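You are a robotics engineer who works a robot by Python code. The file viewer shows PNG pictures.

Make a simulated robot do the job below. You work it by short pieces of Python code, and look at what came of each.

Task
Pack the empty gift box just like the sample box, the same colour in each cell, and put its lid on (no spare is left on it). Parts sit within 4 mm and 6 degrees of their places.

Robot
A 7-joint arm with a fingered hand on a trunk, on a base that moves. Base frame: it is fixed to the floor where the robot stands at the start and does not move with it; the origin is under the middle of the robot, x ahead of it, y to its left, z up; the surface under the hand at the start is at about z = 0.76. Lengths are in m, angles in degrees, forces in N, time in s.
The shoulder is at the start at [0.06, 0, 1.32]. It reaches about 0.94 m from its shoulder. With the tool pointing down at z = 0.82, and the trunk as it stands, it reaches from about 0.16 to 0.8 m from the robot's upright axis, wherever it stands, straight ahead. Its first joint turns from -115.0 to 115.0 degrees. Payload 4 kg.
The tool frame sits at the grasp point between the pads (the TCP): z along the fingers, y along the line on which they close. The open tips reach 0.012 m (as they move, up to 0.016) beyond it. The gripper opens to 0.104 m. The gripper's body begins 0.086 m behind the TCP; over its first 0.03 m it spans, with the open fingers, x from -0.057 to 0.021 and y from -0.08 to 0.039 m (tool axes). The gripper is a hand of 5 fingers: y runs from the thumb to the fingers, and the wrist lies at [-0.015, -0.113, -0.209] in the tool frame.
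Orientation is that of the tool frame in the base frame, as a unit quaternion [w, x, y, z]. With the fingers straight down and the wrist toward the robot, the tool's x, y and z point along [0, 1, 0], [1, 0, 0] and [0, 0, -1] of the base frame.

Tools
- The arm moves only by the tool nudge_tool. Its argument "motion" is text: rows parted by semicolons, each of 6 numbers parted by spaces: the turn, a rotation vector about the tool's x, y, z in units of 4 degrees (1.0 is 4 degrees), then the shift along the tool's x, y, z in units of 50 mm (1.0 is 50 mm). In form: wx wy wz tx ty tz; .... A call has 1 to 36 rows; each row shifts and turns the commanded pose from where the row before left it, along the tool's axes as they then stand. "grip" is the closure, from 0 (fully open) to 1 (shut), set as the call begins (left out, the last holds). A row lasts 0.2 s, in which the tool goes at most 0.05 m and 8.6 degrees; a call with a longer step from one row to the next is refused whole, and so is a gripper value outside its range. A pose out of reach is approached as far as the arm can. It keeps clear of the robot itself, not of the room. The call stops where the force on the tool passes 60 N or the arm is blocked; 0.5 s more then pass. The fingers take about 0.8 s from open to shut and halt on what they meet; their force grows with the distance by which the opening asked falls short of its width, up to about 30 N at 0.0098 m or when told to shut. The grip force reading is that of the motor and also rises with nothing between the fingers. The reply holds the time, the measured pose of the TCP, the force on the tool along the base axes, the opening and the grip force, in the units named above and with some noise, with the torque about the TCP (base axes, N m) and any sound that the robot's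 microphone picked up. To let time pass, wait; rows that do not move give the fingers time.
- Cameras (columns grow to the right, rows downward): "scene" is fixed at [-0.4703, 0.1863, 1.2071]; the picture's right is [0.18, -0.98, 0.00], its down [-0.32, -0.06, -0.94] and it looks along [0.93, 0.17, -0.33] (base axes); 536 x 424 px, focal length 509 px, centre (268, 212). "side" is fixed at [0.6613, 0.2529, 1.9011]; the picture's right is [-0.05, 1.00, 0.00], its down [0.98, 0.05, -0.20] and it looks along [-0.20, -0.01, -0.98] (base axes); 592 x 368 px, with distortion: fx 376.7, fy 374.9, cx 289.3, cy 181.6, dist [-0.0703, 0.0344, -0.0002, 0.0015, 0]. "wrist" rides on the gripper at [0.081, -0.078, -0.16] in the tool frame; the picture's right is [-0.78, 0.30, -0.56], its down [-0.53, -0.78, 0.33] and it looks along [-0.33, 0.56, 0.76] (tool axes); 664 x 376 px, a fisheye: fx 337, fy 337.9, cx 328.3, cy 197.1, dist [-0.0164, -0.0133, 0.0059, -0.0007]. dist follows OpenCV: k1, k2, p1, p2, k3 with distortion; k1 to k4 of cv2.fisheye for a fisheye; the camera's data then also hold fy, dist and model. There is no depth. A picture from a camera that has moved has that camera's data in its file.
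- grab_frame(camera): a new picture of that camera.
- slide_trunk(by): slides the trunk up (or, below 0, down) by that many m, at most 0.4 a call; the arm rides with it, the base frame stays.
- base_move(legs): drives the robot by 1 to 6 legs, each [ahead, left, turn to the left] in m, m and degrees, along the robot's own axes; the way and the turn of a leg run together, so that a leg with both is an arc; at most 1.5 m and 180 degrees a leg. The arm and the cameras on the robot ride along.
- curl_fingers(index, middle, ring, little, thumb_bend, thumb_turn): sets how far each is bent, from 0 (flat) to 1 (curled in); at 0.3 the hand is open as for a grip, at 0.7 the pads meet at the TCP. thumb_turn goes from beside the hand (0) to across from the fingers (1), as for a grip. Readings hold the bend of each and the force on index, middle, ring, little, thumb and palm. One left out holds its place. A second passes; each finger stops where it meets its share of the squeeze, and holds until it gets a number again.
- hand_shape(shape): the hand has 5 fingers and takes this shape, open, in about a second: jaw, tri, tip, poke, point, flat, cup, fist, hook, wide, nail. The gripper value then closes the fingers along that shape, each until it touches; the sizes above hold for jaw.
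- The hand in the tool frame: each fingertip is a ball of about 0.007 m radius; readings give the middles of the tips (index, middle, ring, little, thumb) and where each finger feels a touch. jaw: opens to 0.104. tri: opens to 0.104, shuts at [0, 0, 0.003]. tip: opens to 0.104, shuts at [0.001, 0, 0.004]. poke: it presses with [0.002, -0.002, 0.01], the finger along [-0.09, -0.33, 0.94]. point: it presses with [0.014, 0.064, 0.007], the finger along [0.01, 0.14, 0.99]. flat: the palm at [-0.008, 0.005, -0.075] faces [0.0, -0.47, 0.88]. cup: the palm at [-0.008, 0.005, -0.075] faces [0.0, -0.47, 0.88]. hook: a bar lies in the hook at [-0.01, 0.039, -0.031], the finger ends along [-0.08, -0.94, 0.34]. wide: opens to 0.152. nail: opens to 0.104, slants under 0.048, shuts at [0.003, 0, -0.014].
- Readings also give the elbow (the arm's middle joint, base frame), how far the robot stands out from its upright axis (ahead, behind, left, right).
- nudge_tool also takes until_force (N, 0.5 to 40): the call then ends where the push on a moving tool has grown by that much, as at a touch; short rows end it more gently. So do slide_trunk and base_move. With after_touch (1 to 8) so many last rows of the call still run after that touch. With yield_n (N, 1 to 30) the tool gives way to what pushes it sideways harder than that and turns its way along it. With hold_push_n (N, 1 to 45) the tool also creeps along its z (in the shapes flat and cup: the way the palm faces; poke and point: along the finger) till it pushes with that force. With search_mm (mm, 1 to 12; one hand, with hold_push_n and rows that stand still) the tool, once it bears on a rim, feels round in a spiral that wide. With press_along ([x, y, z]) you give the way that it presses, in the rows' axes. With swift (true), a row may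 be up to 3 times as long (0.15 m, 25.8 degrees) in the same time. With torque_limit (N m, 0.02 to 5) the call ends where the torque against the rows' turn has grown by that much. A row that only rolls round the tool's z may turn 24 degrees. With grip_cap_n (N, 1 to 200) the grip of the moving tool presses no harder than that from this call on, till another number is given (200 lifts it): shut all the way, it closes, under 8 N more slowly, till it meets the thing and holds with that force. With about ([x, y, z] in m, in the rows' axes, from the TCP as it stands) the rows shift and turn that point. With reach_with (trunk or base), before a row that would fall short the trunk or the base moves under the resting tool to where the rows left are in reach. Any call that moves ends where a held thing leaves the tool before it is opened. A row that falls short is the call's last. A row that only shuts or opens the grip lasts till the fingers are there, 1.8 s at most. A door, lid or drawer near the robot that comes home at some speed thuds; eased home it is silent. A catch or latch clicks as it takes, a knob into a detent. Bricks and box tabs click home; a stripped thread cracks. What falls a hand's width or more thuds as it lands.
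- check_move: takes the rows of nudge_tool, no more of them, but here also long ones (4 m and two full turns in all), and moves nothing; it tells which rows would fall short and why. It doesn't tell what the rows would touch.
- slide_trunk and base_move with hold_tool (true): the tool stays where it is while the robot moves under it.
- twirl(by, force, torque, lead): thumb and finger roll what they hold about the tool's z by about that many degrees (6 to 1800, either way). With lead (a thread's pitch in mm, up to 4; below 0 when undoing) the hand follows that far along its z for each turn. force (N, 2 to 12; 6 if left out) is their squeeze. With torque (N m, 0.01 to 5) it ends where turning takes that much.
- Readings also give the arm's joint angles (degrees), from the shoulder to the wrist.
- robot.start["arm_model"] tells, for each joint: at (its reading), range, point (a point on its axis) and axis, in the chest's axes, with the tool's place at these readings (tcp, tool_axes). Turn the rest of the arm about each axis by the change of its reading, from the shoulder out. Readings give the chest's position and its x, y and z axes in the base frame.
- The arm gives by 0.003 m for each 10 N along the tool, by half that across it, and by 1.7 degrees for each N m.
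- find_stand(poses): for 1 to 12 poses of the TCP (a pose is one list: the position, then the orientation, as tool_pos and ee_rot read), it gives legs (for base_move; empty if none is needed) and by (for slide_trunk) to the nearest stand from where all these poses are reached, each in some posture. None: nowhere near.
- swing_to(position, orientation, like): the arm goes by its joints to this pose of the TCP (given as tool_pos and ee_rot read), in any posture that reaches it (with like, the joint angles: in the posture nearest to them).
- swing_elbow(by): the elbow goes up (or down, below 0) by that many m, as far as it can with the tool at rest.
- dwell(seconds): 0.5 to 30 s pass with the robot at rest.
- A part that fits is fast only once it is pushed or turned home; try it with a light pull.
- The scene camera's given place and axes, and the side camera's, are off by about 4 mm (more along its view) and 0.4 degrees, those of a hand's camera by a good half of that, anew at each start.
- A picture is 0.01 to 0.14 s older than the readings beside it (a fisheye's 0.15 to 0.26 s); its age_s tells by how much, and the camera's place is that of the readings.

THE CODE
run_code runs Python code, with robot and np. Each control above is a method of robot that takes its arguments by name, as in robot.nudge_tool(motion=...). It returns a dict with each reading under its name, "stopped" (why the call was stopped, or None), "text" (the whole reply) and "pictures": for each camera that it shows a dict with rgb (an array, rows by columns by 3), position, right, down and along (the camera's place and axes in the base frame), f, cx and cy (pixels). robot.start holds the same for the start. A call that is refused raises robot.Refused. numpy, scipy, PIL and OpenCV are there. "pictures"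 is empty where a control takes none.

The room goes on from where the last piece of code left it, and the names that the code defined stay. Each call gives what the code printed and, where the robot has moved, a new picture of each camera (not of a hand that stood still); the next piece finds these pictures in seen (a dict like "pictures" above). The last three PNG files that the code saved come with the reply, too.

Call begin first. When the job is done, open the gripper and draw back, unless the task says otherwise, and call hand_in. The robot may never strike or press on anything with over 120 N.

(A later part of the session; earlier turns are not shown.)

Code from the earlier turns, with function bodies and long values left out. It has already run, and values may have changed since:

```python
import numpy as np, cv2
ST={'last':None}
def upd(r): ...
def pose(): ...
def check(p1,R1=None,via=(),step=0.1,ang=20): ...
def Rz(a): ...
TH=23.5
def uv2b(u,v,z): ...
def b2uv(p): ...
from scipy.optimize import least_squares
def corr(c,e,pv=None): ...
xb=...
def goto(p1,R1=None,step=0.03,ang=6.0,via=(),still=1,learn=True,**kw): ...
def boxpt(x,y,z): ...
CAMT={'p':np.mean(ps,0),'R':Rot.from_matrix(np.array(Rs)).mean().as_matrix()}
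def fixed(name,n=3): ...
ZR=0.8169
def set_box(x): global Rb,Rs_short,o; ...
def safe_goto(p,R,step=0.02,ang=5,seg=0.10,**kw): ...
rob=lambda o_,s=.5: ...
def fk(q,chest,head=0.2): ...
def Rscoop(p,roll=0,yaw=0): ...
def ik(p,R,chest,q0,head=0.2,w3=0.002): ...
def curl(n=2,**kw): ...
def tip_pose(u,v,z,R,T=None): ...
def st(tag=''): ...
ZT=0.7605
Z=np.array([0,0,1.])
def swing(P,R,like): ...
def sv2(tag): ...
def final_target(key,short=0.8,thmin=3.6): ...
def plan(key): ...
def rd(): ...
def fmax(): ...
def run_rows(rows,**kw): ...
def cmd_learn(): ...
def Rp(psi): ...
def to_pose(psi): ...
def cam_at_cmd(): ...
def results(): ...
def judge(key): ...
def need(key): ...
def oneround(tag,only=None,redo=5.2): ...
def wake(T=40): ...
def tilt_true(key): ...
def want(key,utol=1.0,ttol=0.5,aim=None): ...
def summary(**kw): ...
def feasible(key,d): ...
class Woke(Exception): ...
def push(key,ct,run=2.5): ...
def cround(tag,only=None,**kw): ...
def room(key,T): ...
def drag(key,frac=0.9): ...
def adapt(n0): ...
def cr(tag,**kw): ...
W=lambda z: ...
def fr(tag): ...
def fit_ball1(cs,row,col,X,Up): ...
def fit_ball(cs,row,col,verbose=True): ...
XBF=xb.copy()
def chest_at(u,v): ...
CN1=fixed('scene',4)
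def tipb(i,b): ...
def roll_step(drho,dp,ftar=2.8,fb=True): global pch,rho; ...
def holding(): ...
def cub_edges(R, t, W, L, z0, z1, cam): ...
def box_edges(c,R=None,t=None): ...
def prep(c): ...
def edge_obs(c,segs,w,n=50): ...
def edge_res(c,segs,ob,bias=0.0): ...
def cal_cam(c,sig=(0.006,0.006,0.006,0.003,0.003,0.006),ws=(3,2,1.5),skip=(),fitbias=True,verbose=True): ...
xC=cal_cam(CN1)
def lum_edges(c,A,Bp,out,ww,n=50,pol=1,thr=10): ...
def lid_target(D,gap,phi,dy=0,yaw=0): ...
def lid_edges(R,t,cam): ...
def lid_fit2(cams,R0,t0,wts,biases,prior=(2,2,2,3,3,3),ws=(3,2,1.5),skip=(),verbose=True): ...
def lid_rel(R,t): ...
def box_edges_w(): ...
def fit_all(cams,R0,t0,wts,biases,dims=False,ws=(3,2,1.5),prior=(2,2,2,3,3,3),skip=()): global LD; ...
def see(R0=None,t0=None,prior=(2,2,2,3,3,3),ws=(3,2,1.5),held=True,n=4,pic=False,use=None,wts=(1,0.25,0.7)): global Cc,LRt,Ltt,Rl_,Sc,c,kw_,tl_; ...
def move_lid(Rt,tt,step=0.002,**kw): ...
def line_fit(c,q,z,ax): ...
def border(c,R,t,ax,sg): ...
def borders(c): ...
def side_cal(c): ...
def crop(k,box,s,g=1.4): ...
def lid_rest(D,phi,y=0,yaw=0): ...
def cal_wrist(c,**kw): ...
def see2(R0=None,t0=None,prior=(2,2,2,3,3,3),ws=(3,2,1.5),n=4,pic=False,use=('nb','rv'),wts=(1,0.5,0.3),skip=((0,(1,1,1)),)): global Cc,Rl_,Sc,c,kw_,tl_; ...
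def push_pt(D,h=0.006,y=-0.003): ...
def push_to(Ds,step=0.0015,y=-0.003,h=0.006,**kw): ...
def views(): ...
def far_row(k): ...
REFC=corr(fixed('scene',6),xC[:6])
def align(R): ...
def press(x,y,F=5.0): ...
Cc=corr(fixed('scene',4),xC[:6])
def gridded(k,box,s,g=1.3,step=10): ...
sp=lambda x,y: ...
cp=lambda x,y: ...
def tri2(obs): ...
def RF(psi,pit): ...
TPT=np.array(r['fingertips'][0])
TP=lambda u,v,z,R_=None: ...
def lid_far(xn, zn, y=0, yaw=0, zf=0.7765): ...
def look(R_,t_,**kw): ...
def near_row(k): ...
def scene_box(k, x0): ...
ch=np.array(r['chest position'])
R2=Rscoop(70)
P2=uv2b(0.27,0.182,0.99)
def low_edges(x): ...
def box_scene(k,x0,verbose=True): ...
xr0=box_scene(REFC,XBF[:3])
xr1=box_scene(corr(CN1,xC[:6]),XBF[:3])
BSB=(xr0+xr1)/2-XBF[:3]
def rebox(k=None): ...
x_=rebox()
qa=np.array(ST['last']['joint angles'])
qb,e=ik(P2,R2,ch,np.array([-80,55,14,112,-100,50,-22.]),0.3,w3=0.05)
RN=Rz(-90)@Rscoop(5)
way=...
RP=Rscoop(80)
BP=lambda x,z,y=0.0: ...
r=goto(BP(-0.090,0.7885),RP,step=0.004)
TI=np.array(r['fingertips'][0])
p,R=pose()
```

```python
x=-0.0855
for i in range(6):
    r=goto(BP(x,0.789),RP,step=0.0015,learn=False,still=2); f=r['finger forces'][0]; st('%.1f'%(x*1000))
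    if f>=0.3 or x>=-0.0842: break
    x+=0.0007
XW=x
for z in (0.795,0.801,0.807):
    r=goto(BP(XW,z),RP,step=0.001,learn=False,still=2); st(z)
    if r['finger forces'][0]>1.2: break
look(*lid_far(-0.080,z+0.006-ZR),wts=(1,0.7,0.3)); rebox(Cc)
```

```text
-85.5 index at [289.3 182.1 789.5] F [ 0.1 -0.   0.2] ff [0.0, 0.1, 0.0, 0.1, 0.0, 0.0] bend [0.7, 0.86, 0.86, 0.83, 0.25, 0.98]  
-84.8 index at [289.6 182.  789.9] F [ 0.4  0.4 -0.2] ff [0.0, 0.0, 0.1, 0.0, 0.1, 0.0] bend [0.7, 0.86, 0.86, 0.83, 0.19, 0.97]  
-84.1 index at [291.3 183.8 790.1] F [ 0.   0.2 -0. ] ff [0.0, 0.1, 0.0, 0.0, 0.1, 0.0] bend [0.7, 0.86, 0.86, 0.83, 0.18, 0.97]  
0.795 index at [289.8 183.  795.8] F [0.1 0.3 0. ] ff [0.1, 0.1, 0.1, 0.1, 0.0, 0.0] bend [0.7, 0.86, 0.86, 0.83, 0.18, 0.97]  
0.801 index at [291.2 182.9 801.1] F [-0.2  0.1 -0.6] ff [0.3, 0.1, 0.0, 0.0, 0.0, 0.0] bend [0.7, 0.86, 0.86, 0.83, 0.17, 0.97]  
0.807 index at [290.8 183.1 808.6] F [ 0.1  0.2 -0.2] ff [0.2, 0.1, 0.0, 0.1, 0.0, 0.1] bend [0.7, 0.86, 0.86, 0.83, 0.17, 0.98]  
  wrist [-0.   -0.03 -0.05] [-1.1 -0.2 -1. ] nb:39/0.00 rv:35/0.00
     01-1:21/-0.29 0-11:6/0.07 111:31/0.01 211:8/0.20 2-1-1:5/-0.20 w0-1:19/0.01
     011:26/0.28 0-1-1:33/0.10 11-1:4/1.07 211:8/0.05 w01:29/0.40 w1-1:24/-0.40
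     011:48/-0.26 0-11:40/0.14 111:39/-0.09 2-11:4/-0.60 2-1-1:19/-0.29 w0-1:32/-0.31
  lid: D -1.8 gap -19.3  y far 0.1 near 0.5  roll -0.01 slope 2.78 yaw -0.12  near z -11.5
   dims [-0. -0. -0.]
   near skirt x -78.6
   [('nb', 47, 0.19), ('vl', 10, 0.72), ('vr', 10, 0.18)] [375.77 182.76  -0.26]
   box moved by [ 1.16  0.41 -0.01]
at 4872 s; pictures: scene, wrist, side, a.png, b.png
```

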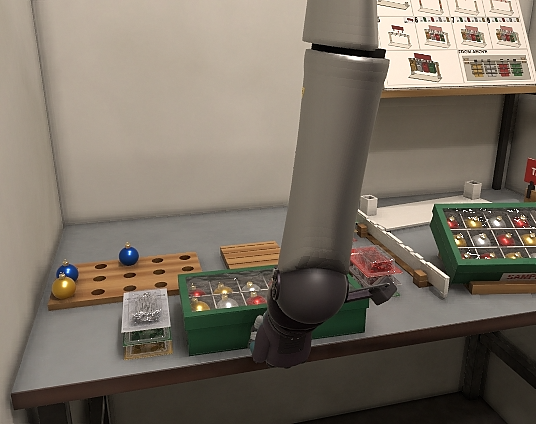

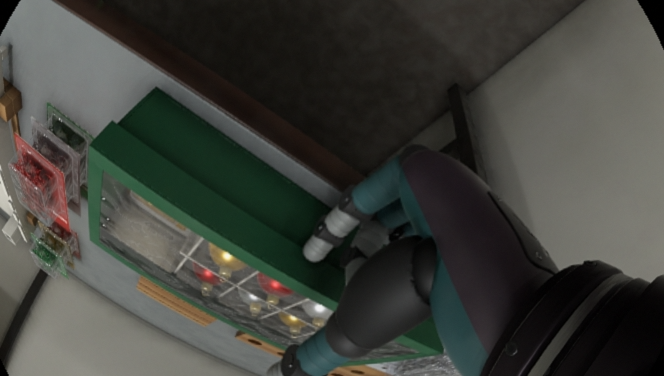

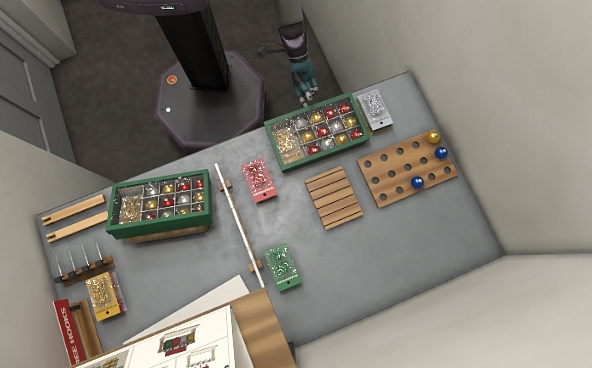

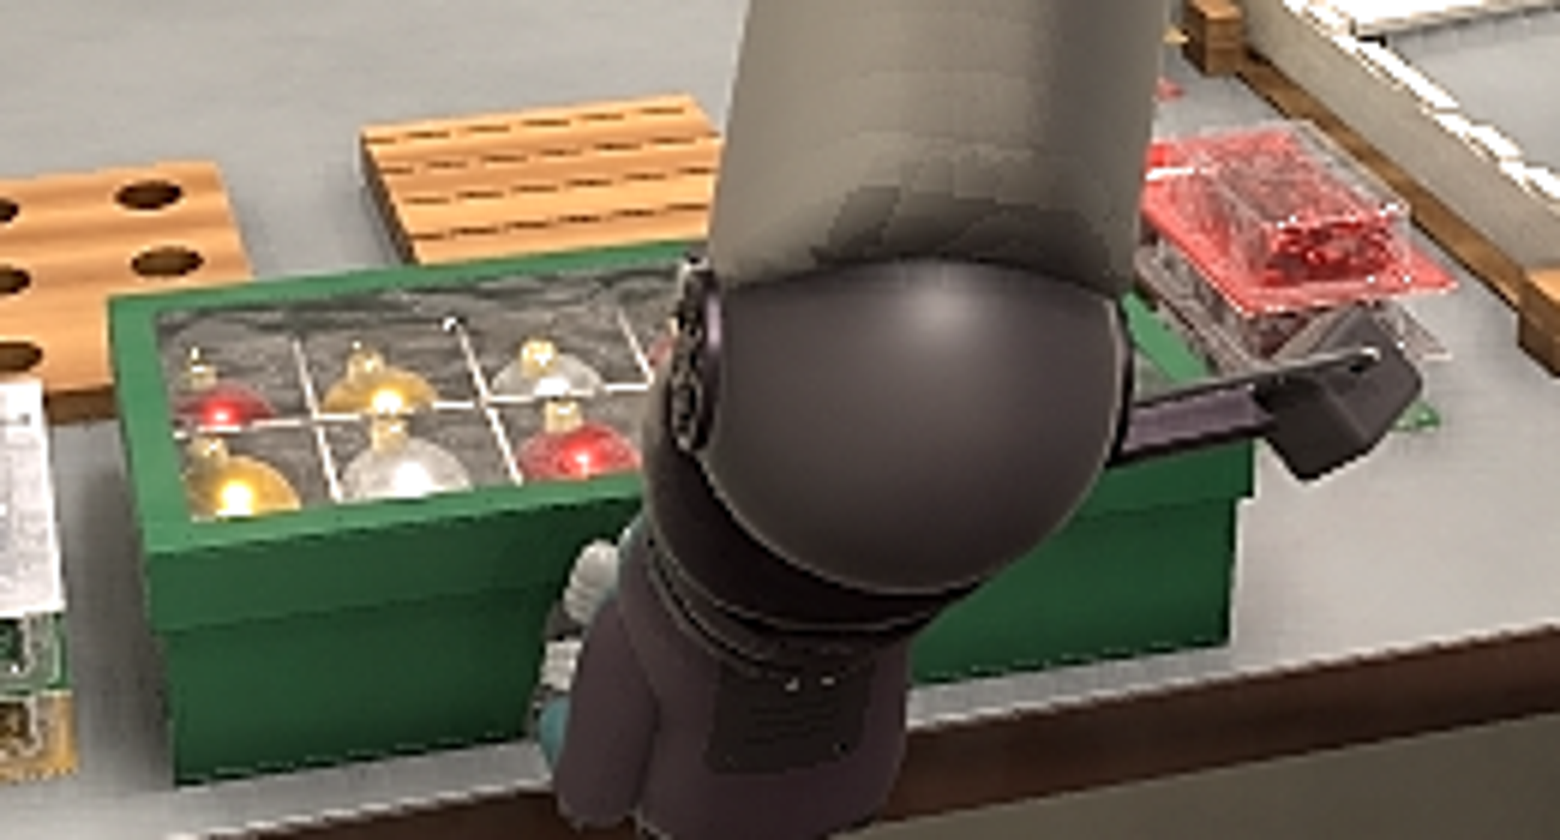

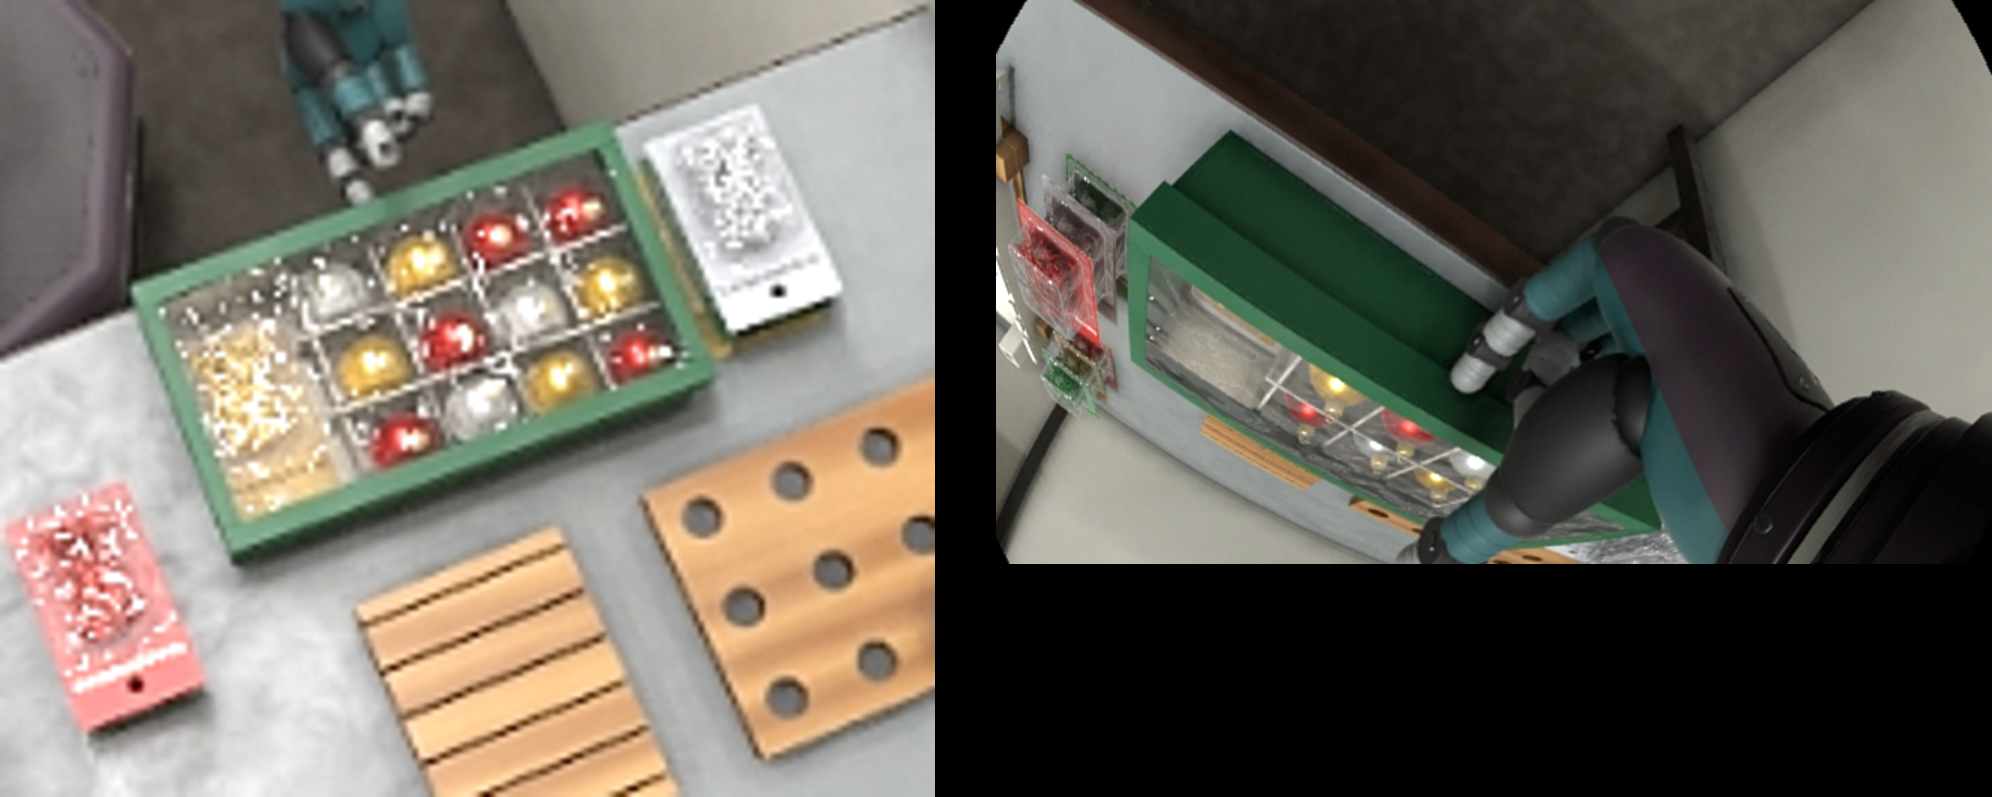

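```python
def near_z():
    k=corr(fixed('scene',1),xC[:6]); g=k['rgb'].astype(float)[302:326,200:212].mean(1)[:,1]; d=-np.diff(g); i=d.argmax(); w=np.clip(d[max(0,i-1):i+2],0,None); row=302+max(0,i-1)+0.5+(w*np.arange(len(w))).sum()/w.sum(); return row
x=XW; z=0.807; print(near_z())
for i in range(7):
    f=ST['last']['finger forces'][0]; x+=0.0004 if f<0.55 else 0.0001; z+=0.0025
    r=goto(BP(x,z),RP,step=0.0008,learn=False,still=2); st('x %.1f z %.1f'%(x*1000,z*1000)); print('     row',round(near_z(),2))
    if r['finger forces'][0]>1.8: break
look(*lid_far(-0.078,0.0),wts=(1,0.7,0.3)); rebox(Cc)
```

```text
310.01953125
x -83.7 z 809.5 index at [289.9 183.6 809.4] F [-0.1 -0.2 -0.2] ff [0.1, 0.1, 0.0, 0.0, 0.1, 0.0] bend [0.7, 0.86, 0.86, 0.83, 0.17, 0.98]  
     row 309.01
x -83.3 z 812.0 index at [289.4 184.3 811.4] F [-0.6 -0.1  0.2] ff [0.7, 0.0, 0.1, 0.0, 0.0, 0.0] bend [0.69, 0.86, 0.86, 0.83, 0.17, 0.98] touch: [[0.0057, 0.0072, 0.0111], -, -, -, -] 
     row 308.36
x -83.2 z 814.5 index at [290.3 182.6 817.2] F [-0.7  0.2 -0.3] ff [0.6, 0.1, 0.0, 0.0, 0.1, 0.0] bend [0.71, 0.86, 0.86, 0.83, 0.17, 0.98] touch: [[0.0075, 0.006, 0.0111], -, -, -, -] 
     row 305.5
x -83.1 z 817.0 index at [292.1 182.8 817.3] F [-0.   0.1  0.3] ff [0.0, 0.0, 0.0, 0.0, 0.0, 0.0] bend [0.7, 0.86, 0.86, 0.83, 0.16, 0.98]  
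     row 307.12
x -82.7 z 819.5 index at [291.4 183.4 818.7] F [ 0.2 -0.1 -0. ] ff [0.2, 0.0, 0.0, 0.0, 0.1, 0.0] bend [0.7, 0.86, 0.86, 0.83, 0.16, 0.98]  
     row 306.56
x -82.3 z 822.0 index at [292.6 183.8 821.4] F [ 0.5 -0.6 -0.3] ff [0.3, 0.0, 0.0, 0.0, 0.0, 0.1] bend [0.7, 0.86, 0.86, 0.83, 0.16, 0.98]  
     row 305.05
x -81.9 z 824.5 index at [291.3 184.2 824.3] F [-0.1  0.2 -0.3] ff [0.3, 0.1, 0.0, 0.0, 0.0, 0.0] bend [0.7, 0.86, 0.86, 0.83, 0.16, 0.98]  
     row 303.02
  wrist [-0.07  0.03 -0.24] [-1.6  0.2 -1.6] nb:44/0.01 rv:42/-0.01
     01-1:17/-0.20 0-11:4/0.15 111:29/0.09 211:8/0.29 2-1-1:6/-0.28 w0-1:22/0.12
     011:19/-0.01 0-1-1:32/0.12 11-1:4/1.04 211:8/0.25 w01:30/0.27 w1-1:24/-0.21
     011:28/-0.94 0-11:45/0.12 111:43/-0.50 1-1-1:21/0.31 2-11:6/-0.12 2-1-1:19/0.05 w0-1:36/-0.33
  lid: D -1.8 gap -20.1  y far -0.3 near 0.5  roll 0.19 slope 8.87 yaw -0.27  near z 4.7
   dims [-0.  0.  0.]
   near skirt x -76.8
   [('nb', 47, 0.21), ('vl', 10, 0.51), ('vr', 10, 0.18)] [376.84 182.61  -0.15]
   box moved by [2.24 0.27 0.1 ]
at 4882 s; pictures: scene, wrist, side, a.png, b.png
```

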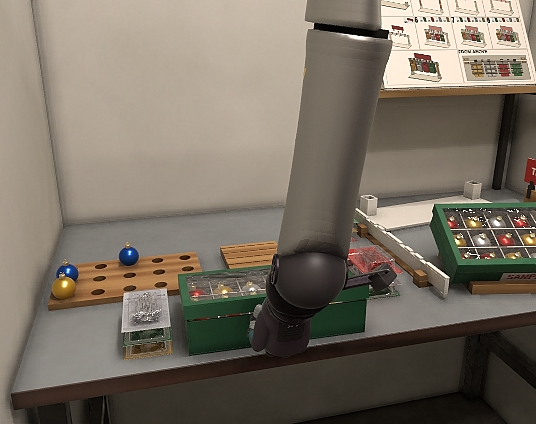

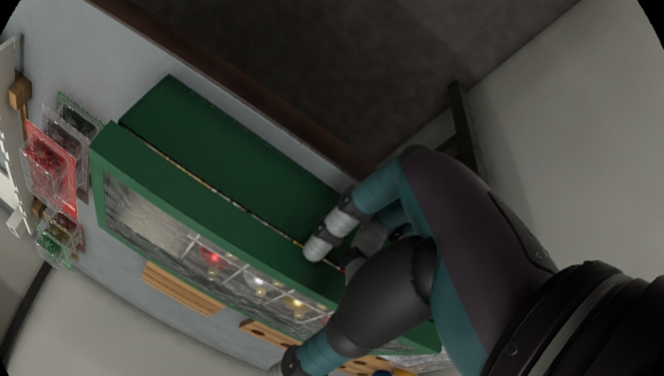

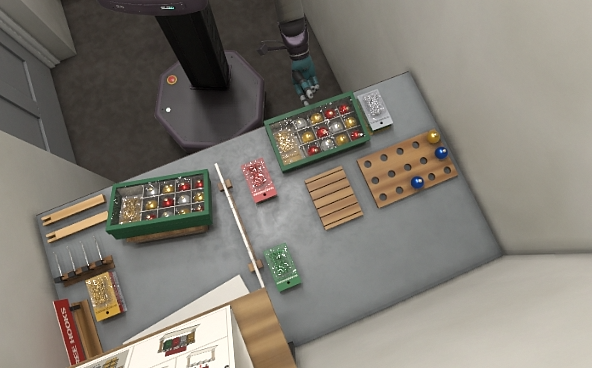

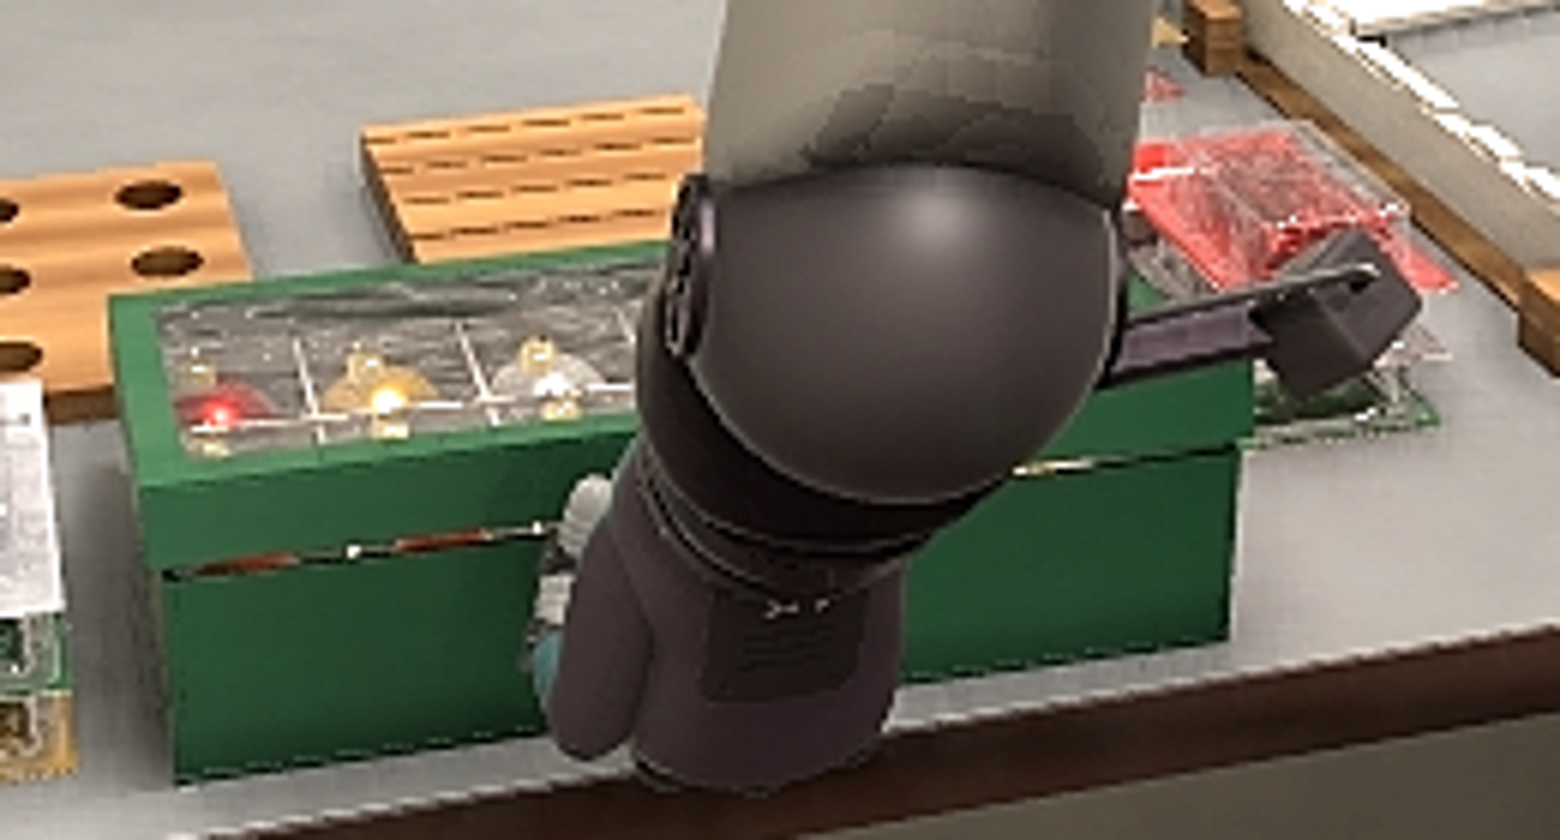

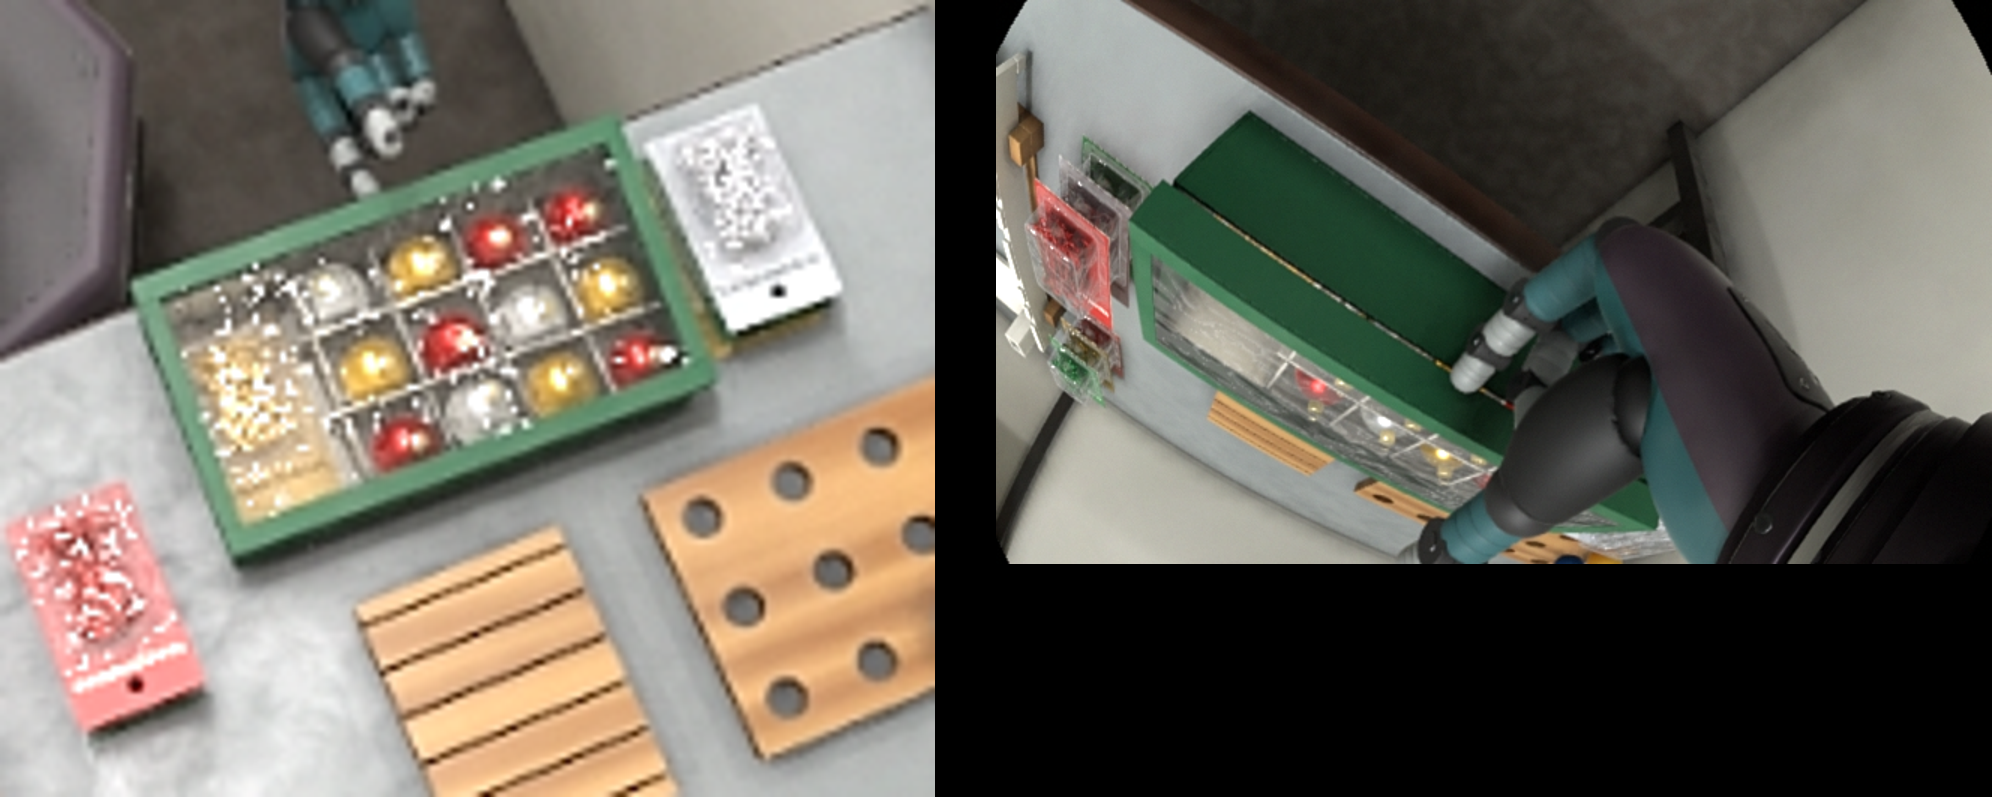

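```python
set_box(rebox())
r=goto(BP(-0.0745,0.8262),RP,via=[(BP(-0.080,0.8258),RP)],step=0.001,learn=False,still=2); st(); print(near_z())
r=goto(BP(-0.082,0.8245),RP,step=0.001,learn=False,still=2); st(); print(near_z())
r=goto(BP(-0.10,0.84),RP,step=0.004,learn=False,still=2)
look(*lid_far(-0.069,0.0),wts=(1,0.7,0.3)); rebox(Cc)
```

```text
[('nb', 48, 0.2), ('vl', 10, 0.51), ('vr', 10, 0.2)] [376.84 182.61  -0.15]
   box moved by [2.23 0.27 0.1 ]
 index at [301.5 183.  826. ] F [-0.2  0.1  0.4] ff [0.3, 0.1, 0.0, 0.1, 0.0, 0.1] bend [0.7, 0.86, 0.86, 0.83, 0.16, 0.98]  
316.72222222222223
 index at [294.2 181.7 824. ] F [ 0.1  0.  -0.3] ff [0.0, 0.0, 0.0, 0.0, 0.0, 0.0] bend [0.7, 0.86, 0.86, 0.83, 0.16, 0.98]  
302.85820895522386
  wrist [ 0.02 -0.09  0.04] [-1.1  0.1 -1. ] nb:48/-0.00 rv:38/0.01
     01-1:18/-0.64 111:31/-0.00 211:8/0.15 2-1-1:7/-0.39 w0-1:23/-0.01
     011:28/0.12 0-1-1:34/0.02 211:8/0.22 w01:39/0.56 w1-1:23/-0.42
     011:10/-0.17 0-11:40/-0.01 111:47/0.09 1-1-1:19/0.30 2-11:10/-0.55 2-1-1:19/-0.28 w0-1:33/0.09
  lid: D -9.4 gap -20.5  y far -0.8 near -0.0  roll -0.06 slope 7.80 yaw -0.28  near z 1.4
   dims [-0. -0.  0.]
   near skirt x -69.7
   [('nb', 48, 0.21), ('vl', 9, 0.26), ('vr', 10, 0.18)] [377.03 182.64  -0.15]
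   box moved by [2.42 0.3  0.1 ]
at 4889 s; pictures: scene, wrist, side, a.png, b.png
```

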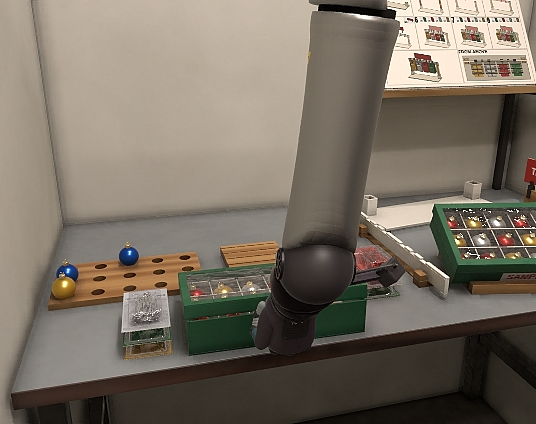

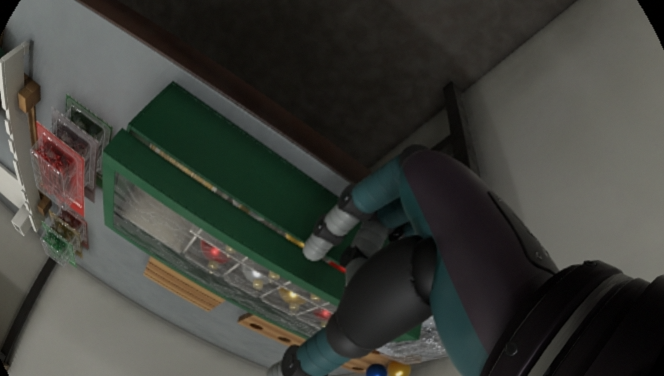

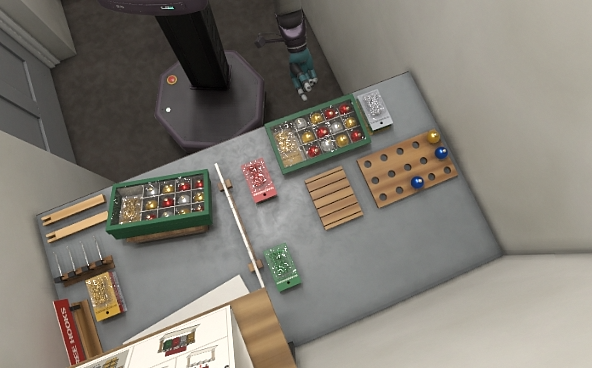

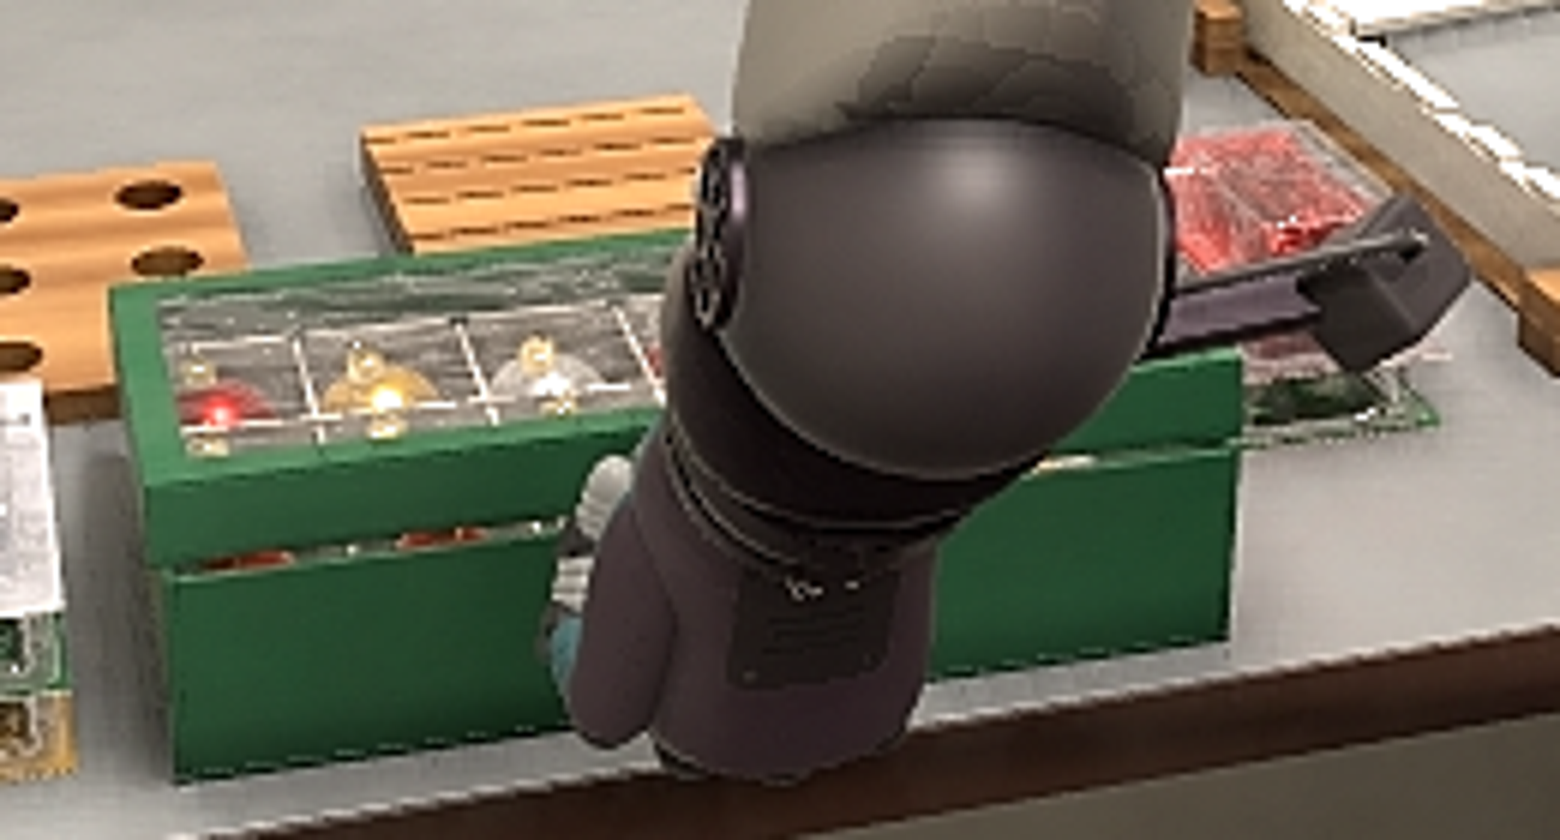

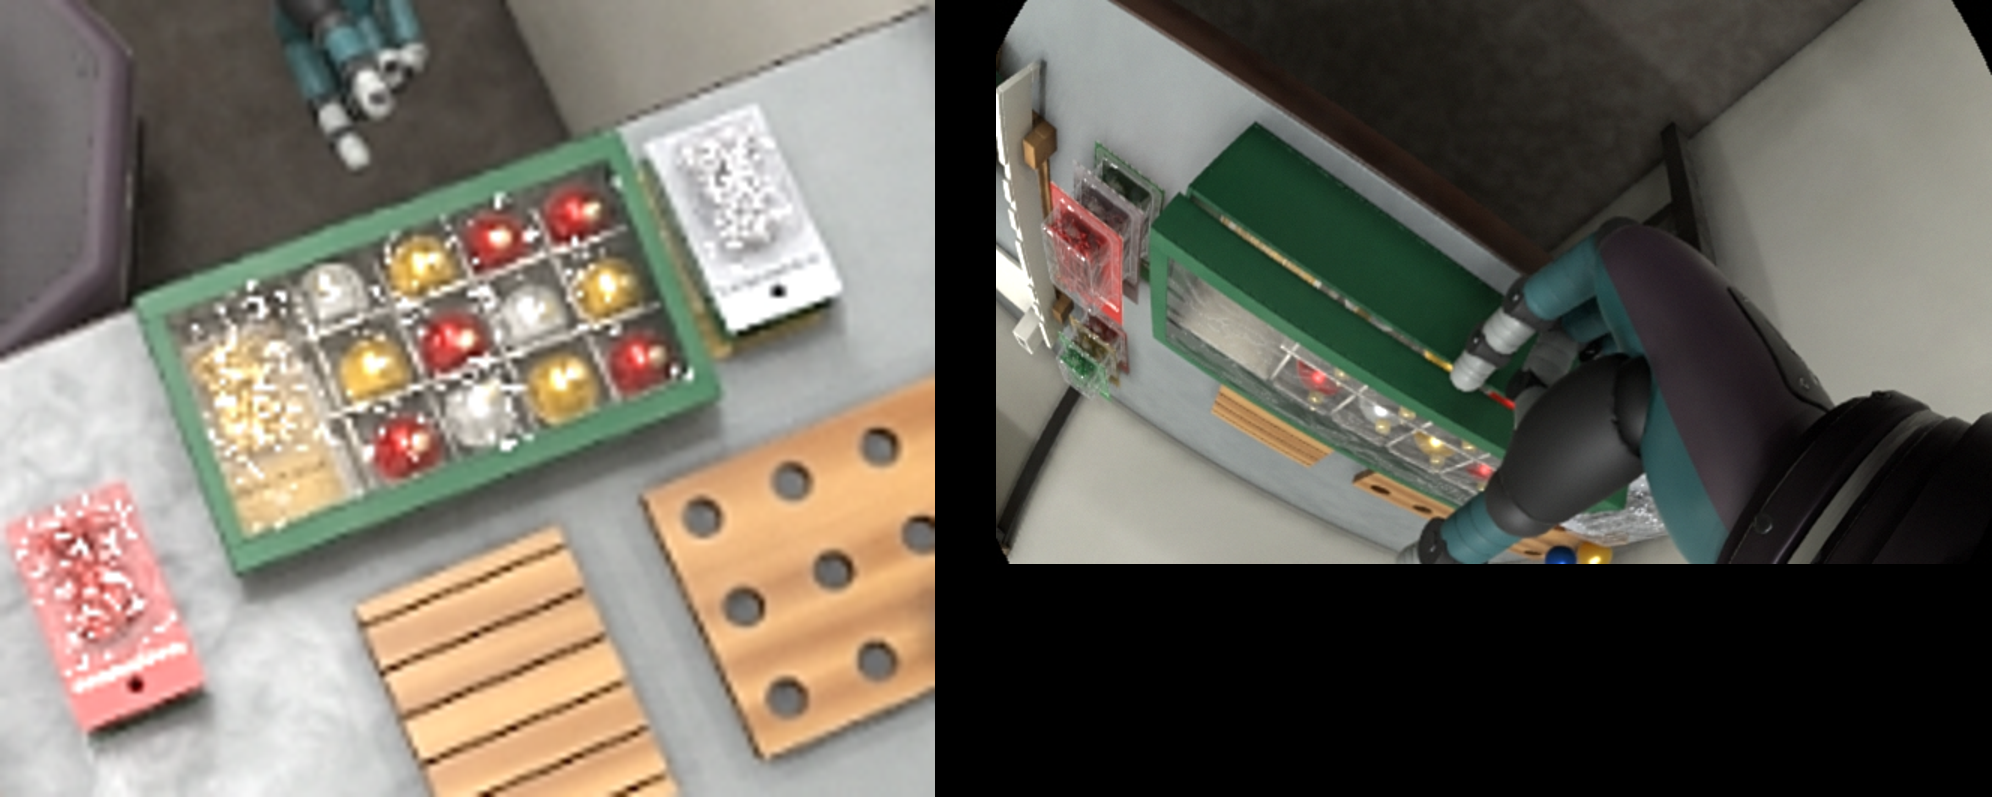

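```python
set_box(rebox())
safe_goto(uv2b(0.265,0.182,0.92),Rscoop(80),step=0.02); safe_goto(P2,R2,step=0.02,ang=4); print(ST['last']['joint angles'])
upd(robot.hand_shape(shape='point')); ch=np.array(ST['last']['chest position'])
R1=RF(25,5); P1=tip_pose(0.34,0.18,1.0,R1,TPT); q,e=ik(P1,R1,ch,np.array([-50,40,14,122,34,-28,-27.]),0.3,w3=0.05); print(q.round(0),e)
swing(P1,R1,q); r=upd(robot.dwell(seconds=1.0)); print(r['joint angles'],r['bend'],r['fingertips']); TPT=np.array(r['fingertips'][0])
RH=RF(15,5); HP=lambda x,y,z=0.8285,R_=None:boxpt(x,y,z)-(RH if R_ is None else R_)@TPT
safe_goto(HP(-0.09,0.0,0.87),RH,step=0.02); safe_goto(HP(-0.088,-0.001),RH,step=0.008); st(); print(ST['last']['joint angles'])
r=goto(HP(-0.047,-0.001),RH,step=0.002,learn=False,still=2); st()
look(*lid_far(-0.041,0.0),wts=(1,0.7,0.15),use=('nb',))
```

```text
[('nb', 47, 0.2), ('vl', 10, 0.46), ('vr', 10, 0.18)] [377.04 182.62  -0.15]
   box moved by [2.43 0.28 0.1 ]
[-78.7, 47.4, 6.1, 110.9, -85.9, 32.4, -41.7]
[-50.  41.  14. 122.  33. -29. -27.] 7.859202571249534e-14
[-52.0, 40.1, 12.4, 122.4, 32.7, -28.1, -25.3] [0.29, 1.0, 1.0, 1.0, 0.99, 0.87] [[0.014, 0.0625, 0.0], [-0.0103, -0.0065, -0.0579], [-0.0249, -0.01, -0.0631], [-0.0377, -0.01, -0.0672], [0.0169, 0.0316, -0.0273]]
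 index at [289.2 180.9 828.1] F [-1.  -0.1 -0.5] ff [0.1, 0.1, 0.0, 0.1, 0.0, 0.0] bend [0.29, 1.0, 1.0, 1.0, 0.99, 0.87]  
[-59.9, 72.8, 15.1, 112.7, 35.8, -53.9, -13.3]
 index at [330.  181.6 826.9] F [0.6 0.1 0.1] ff [0.1, 0.0, 0.1, 0.0, 0.0, 0.0] bend [0.29, 1.0, 1.0, 1.0, 0.99, 0.87]  
  wrist [ 0.04  0.01 -0.12] [-0.3 -0.  -0.2] nb:40/0.01
     01-1:15/-0.11 0-11:5/0.03 111:35/0.01 211:8/0.14 2-1-1:8/-0.18 w0-1:32/0.01
     011:29/0.08 0-1-1:35/0.01 11-1:28/-0.05 2-1-1:8/0.51 w01:50/-0.00 w1-1:25/-0.51
     011:40/-0.76 111:36/-1.08 1-1-1:7/0.78 2-11:14/-0.10 w0-1:23/-0.78
  lid: D -38.8 gap -26.2  y far -0.8 near -0.7  roll 0.16 slope 9.59 yaw -0.05  near z 0.7
   dims [-0.  0. -0.]
   near skirt x -39.6
at 4907 s; pictures: scene, wrist, side, a.png, b.png
```

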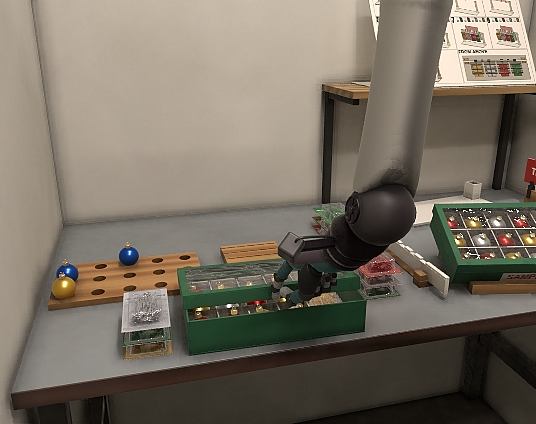

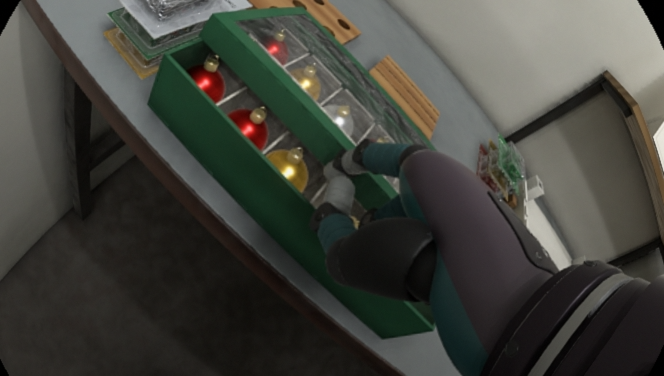

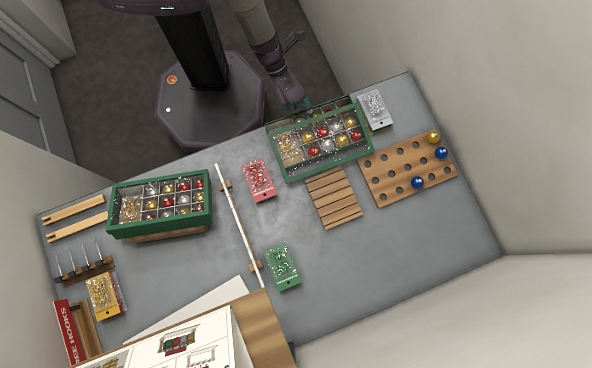

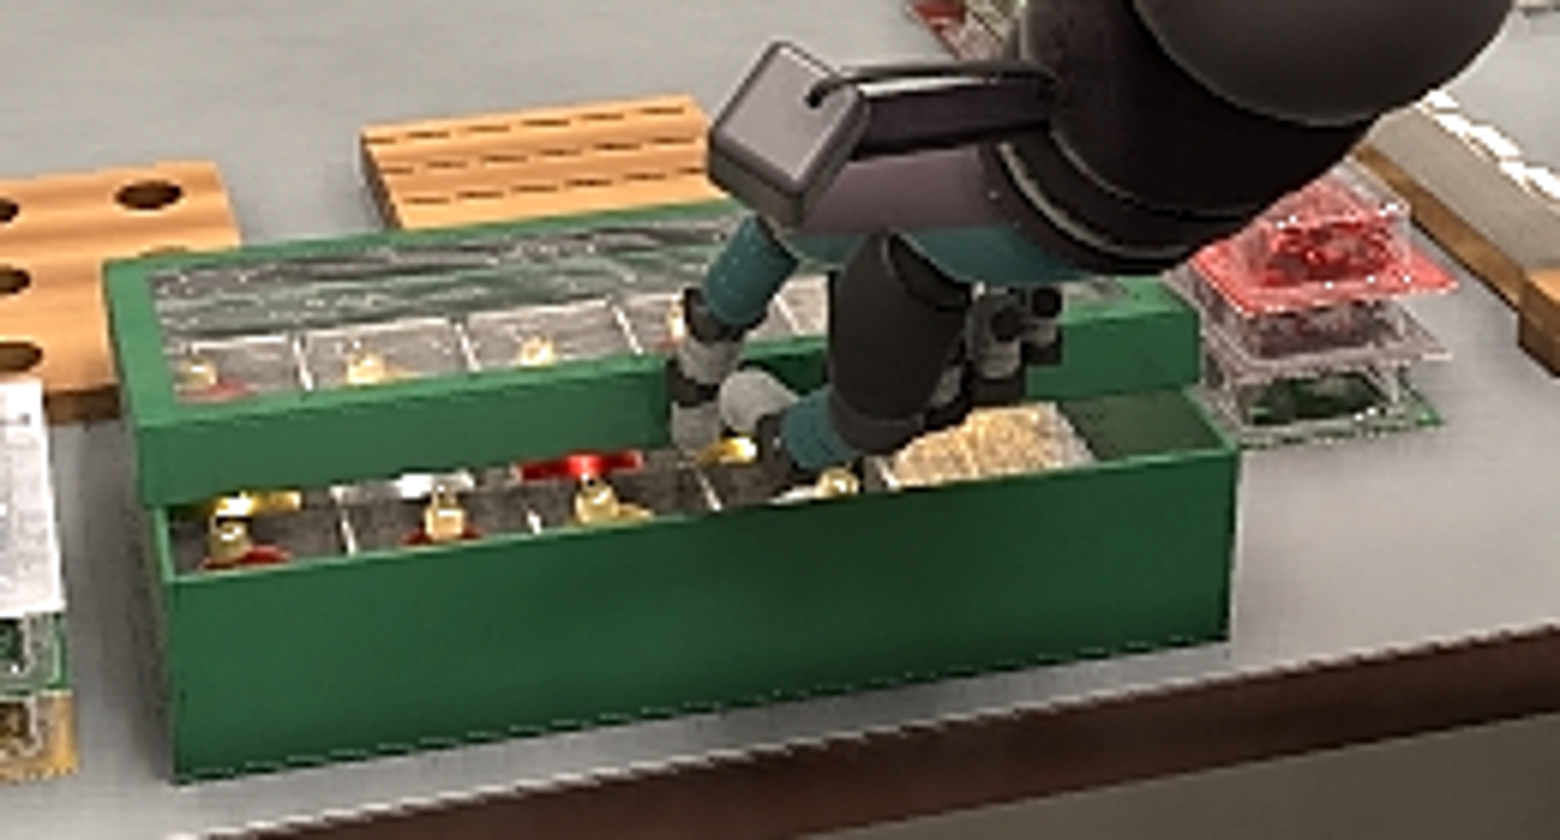

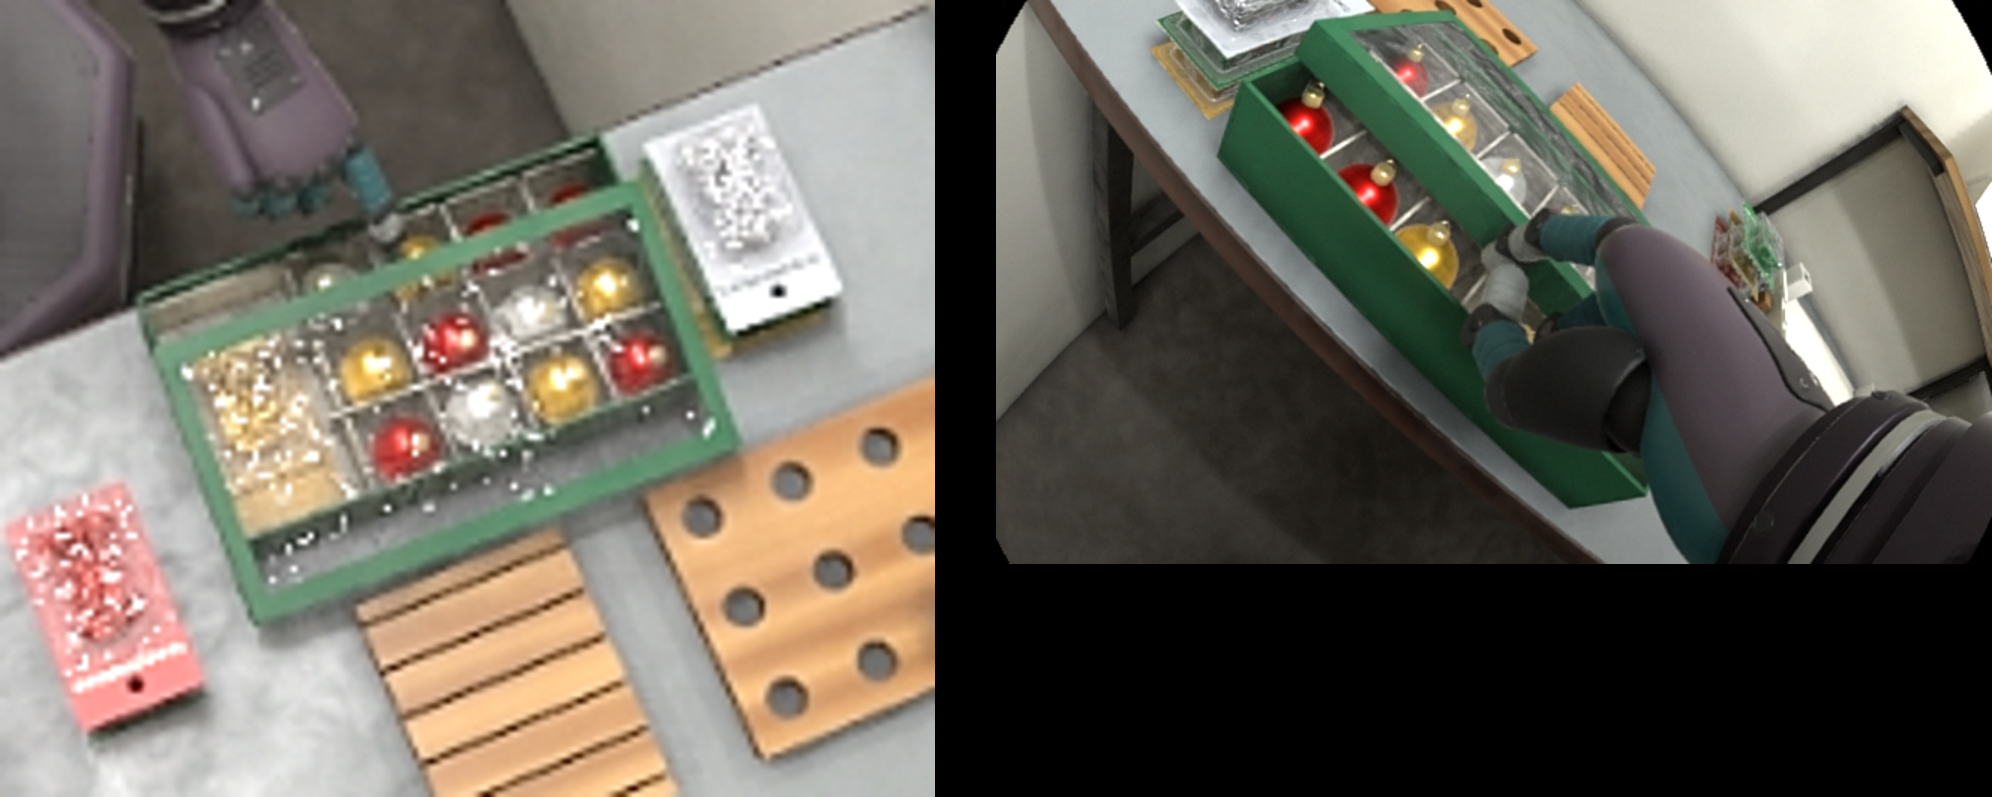

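```python
for xt in (-0.015,0.012):
    r=goto(HP(xt,-0.001),RH,step=0.002,learn=False,still=2); st()
    look(*lid_far(xt+0.0072,0.0),wts=(1,0.7,0.15),use=('nb',))
```

```text
index at [362.1 180.8 825.9] F [ 0.2 -0.   0.2] ff [0.1, 0.0, 0.0, 0.0, 0.0, 0.0] bend [0.29, 1.0, 1.0, 1.0, 0.99, 0.87]  
  wrist [ 0.04  0.01 -0.06] [-0.6 -0.  -0.3] nb:50/-0.01
     01-1:10/-0.48 0-11:7/-0.07 111:34/-0.01 211:8/0.13 2-1-1:8/-0.71 w0-1:28/-0.00
     011:28/-0.02 0-1-1:35/-0.13 111:10/1.32 11-1:20/0.41 2-1-1:8/0.10 w1-1:28/-0.43
     011:37/-0.69 111:36/-0.96 1-1-1:11/0.48 2-11:6/-0.81 w0-1:25/0.12
  lid: D -67.5 gap -36.0  y far -0.4 near -1.0  roll 0.26 slope 13.22 yaw 0.22  near z 0.9
   dims [ 0. -0. -0.]
   near skirt x -8.8
 index at [379.3 181.9 826.3] F [-9.9 -0.9  6.3] ff [13.3, 0.0, 0.0, 0.0, 0.0, 0.0] bend [0.33, 1.0, 1.0, 1.0, 0.99, 0.87] touch: [[0.0104, 0.0619, 0.0082], -, -, -, -] 
  wrist [ 0.09 -0.02 -0.18] [-0.5 -0.  -0.2] nb:39/-0.00
     01-1:6/-1.22 0-11:10/0.07 111:33/0.05 211:5/0.31 2-1-1:4/0.07 w0-1:9/-0.62
     011:25/0.11 0-1-1:35/-0.11 11-1:35/-0.22 21-1:8/-0.30 2-1-1:7/0.18 w1-1:25/-0.40
     011:41/0.03 111:35/-1.38 1-1-1:5/1.55 2-11:9/0.42 w0-1:24/0.09
  lid: D -84.1 gap -39.5  y far 1.3 near -2.2  roll -0.00 slope 14.21 yaw 1.30  near z 0.1
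   dims [-0.  0. -0.]
   near skirt x 8.5
at 4917 s; pictures: scene, wrist, side, a.png, b.png
```

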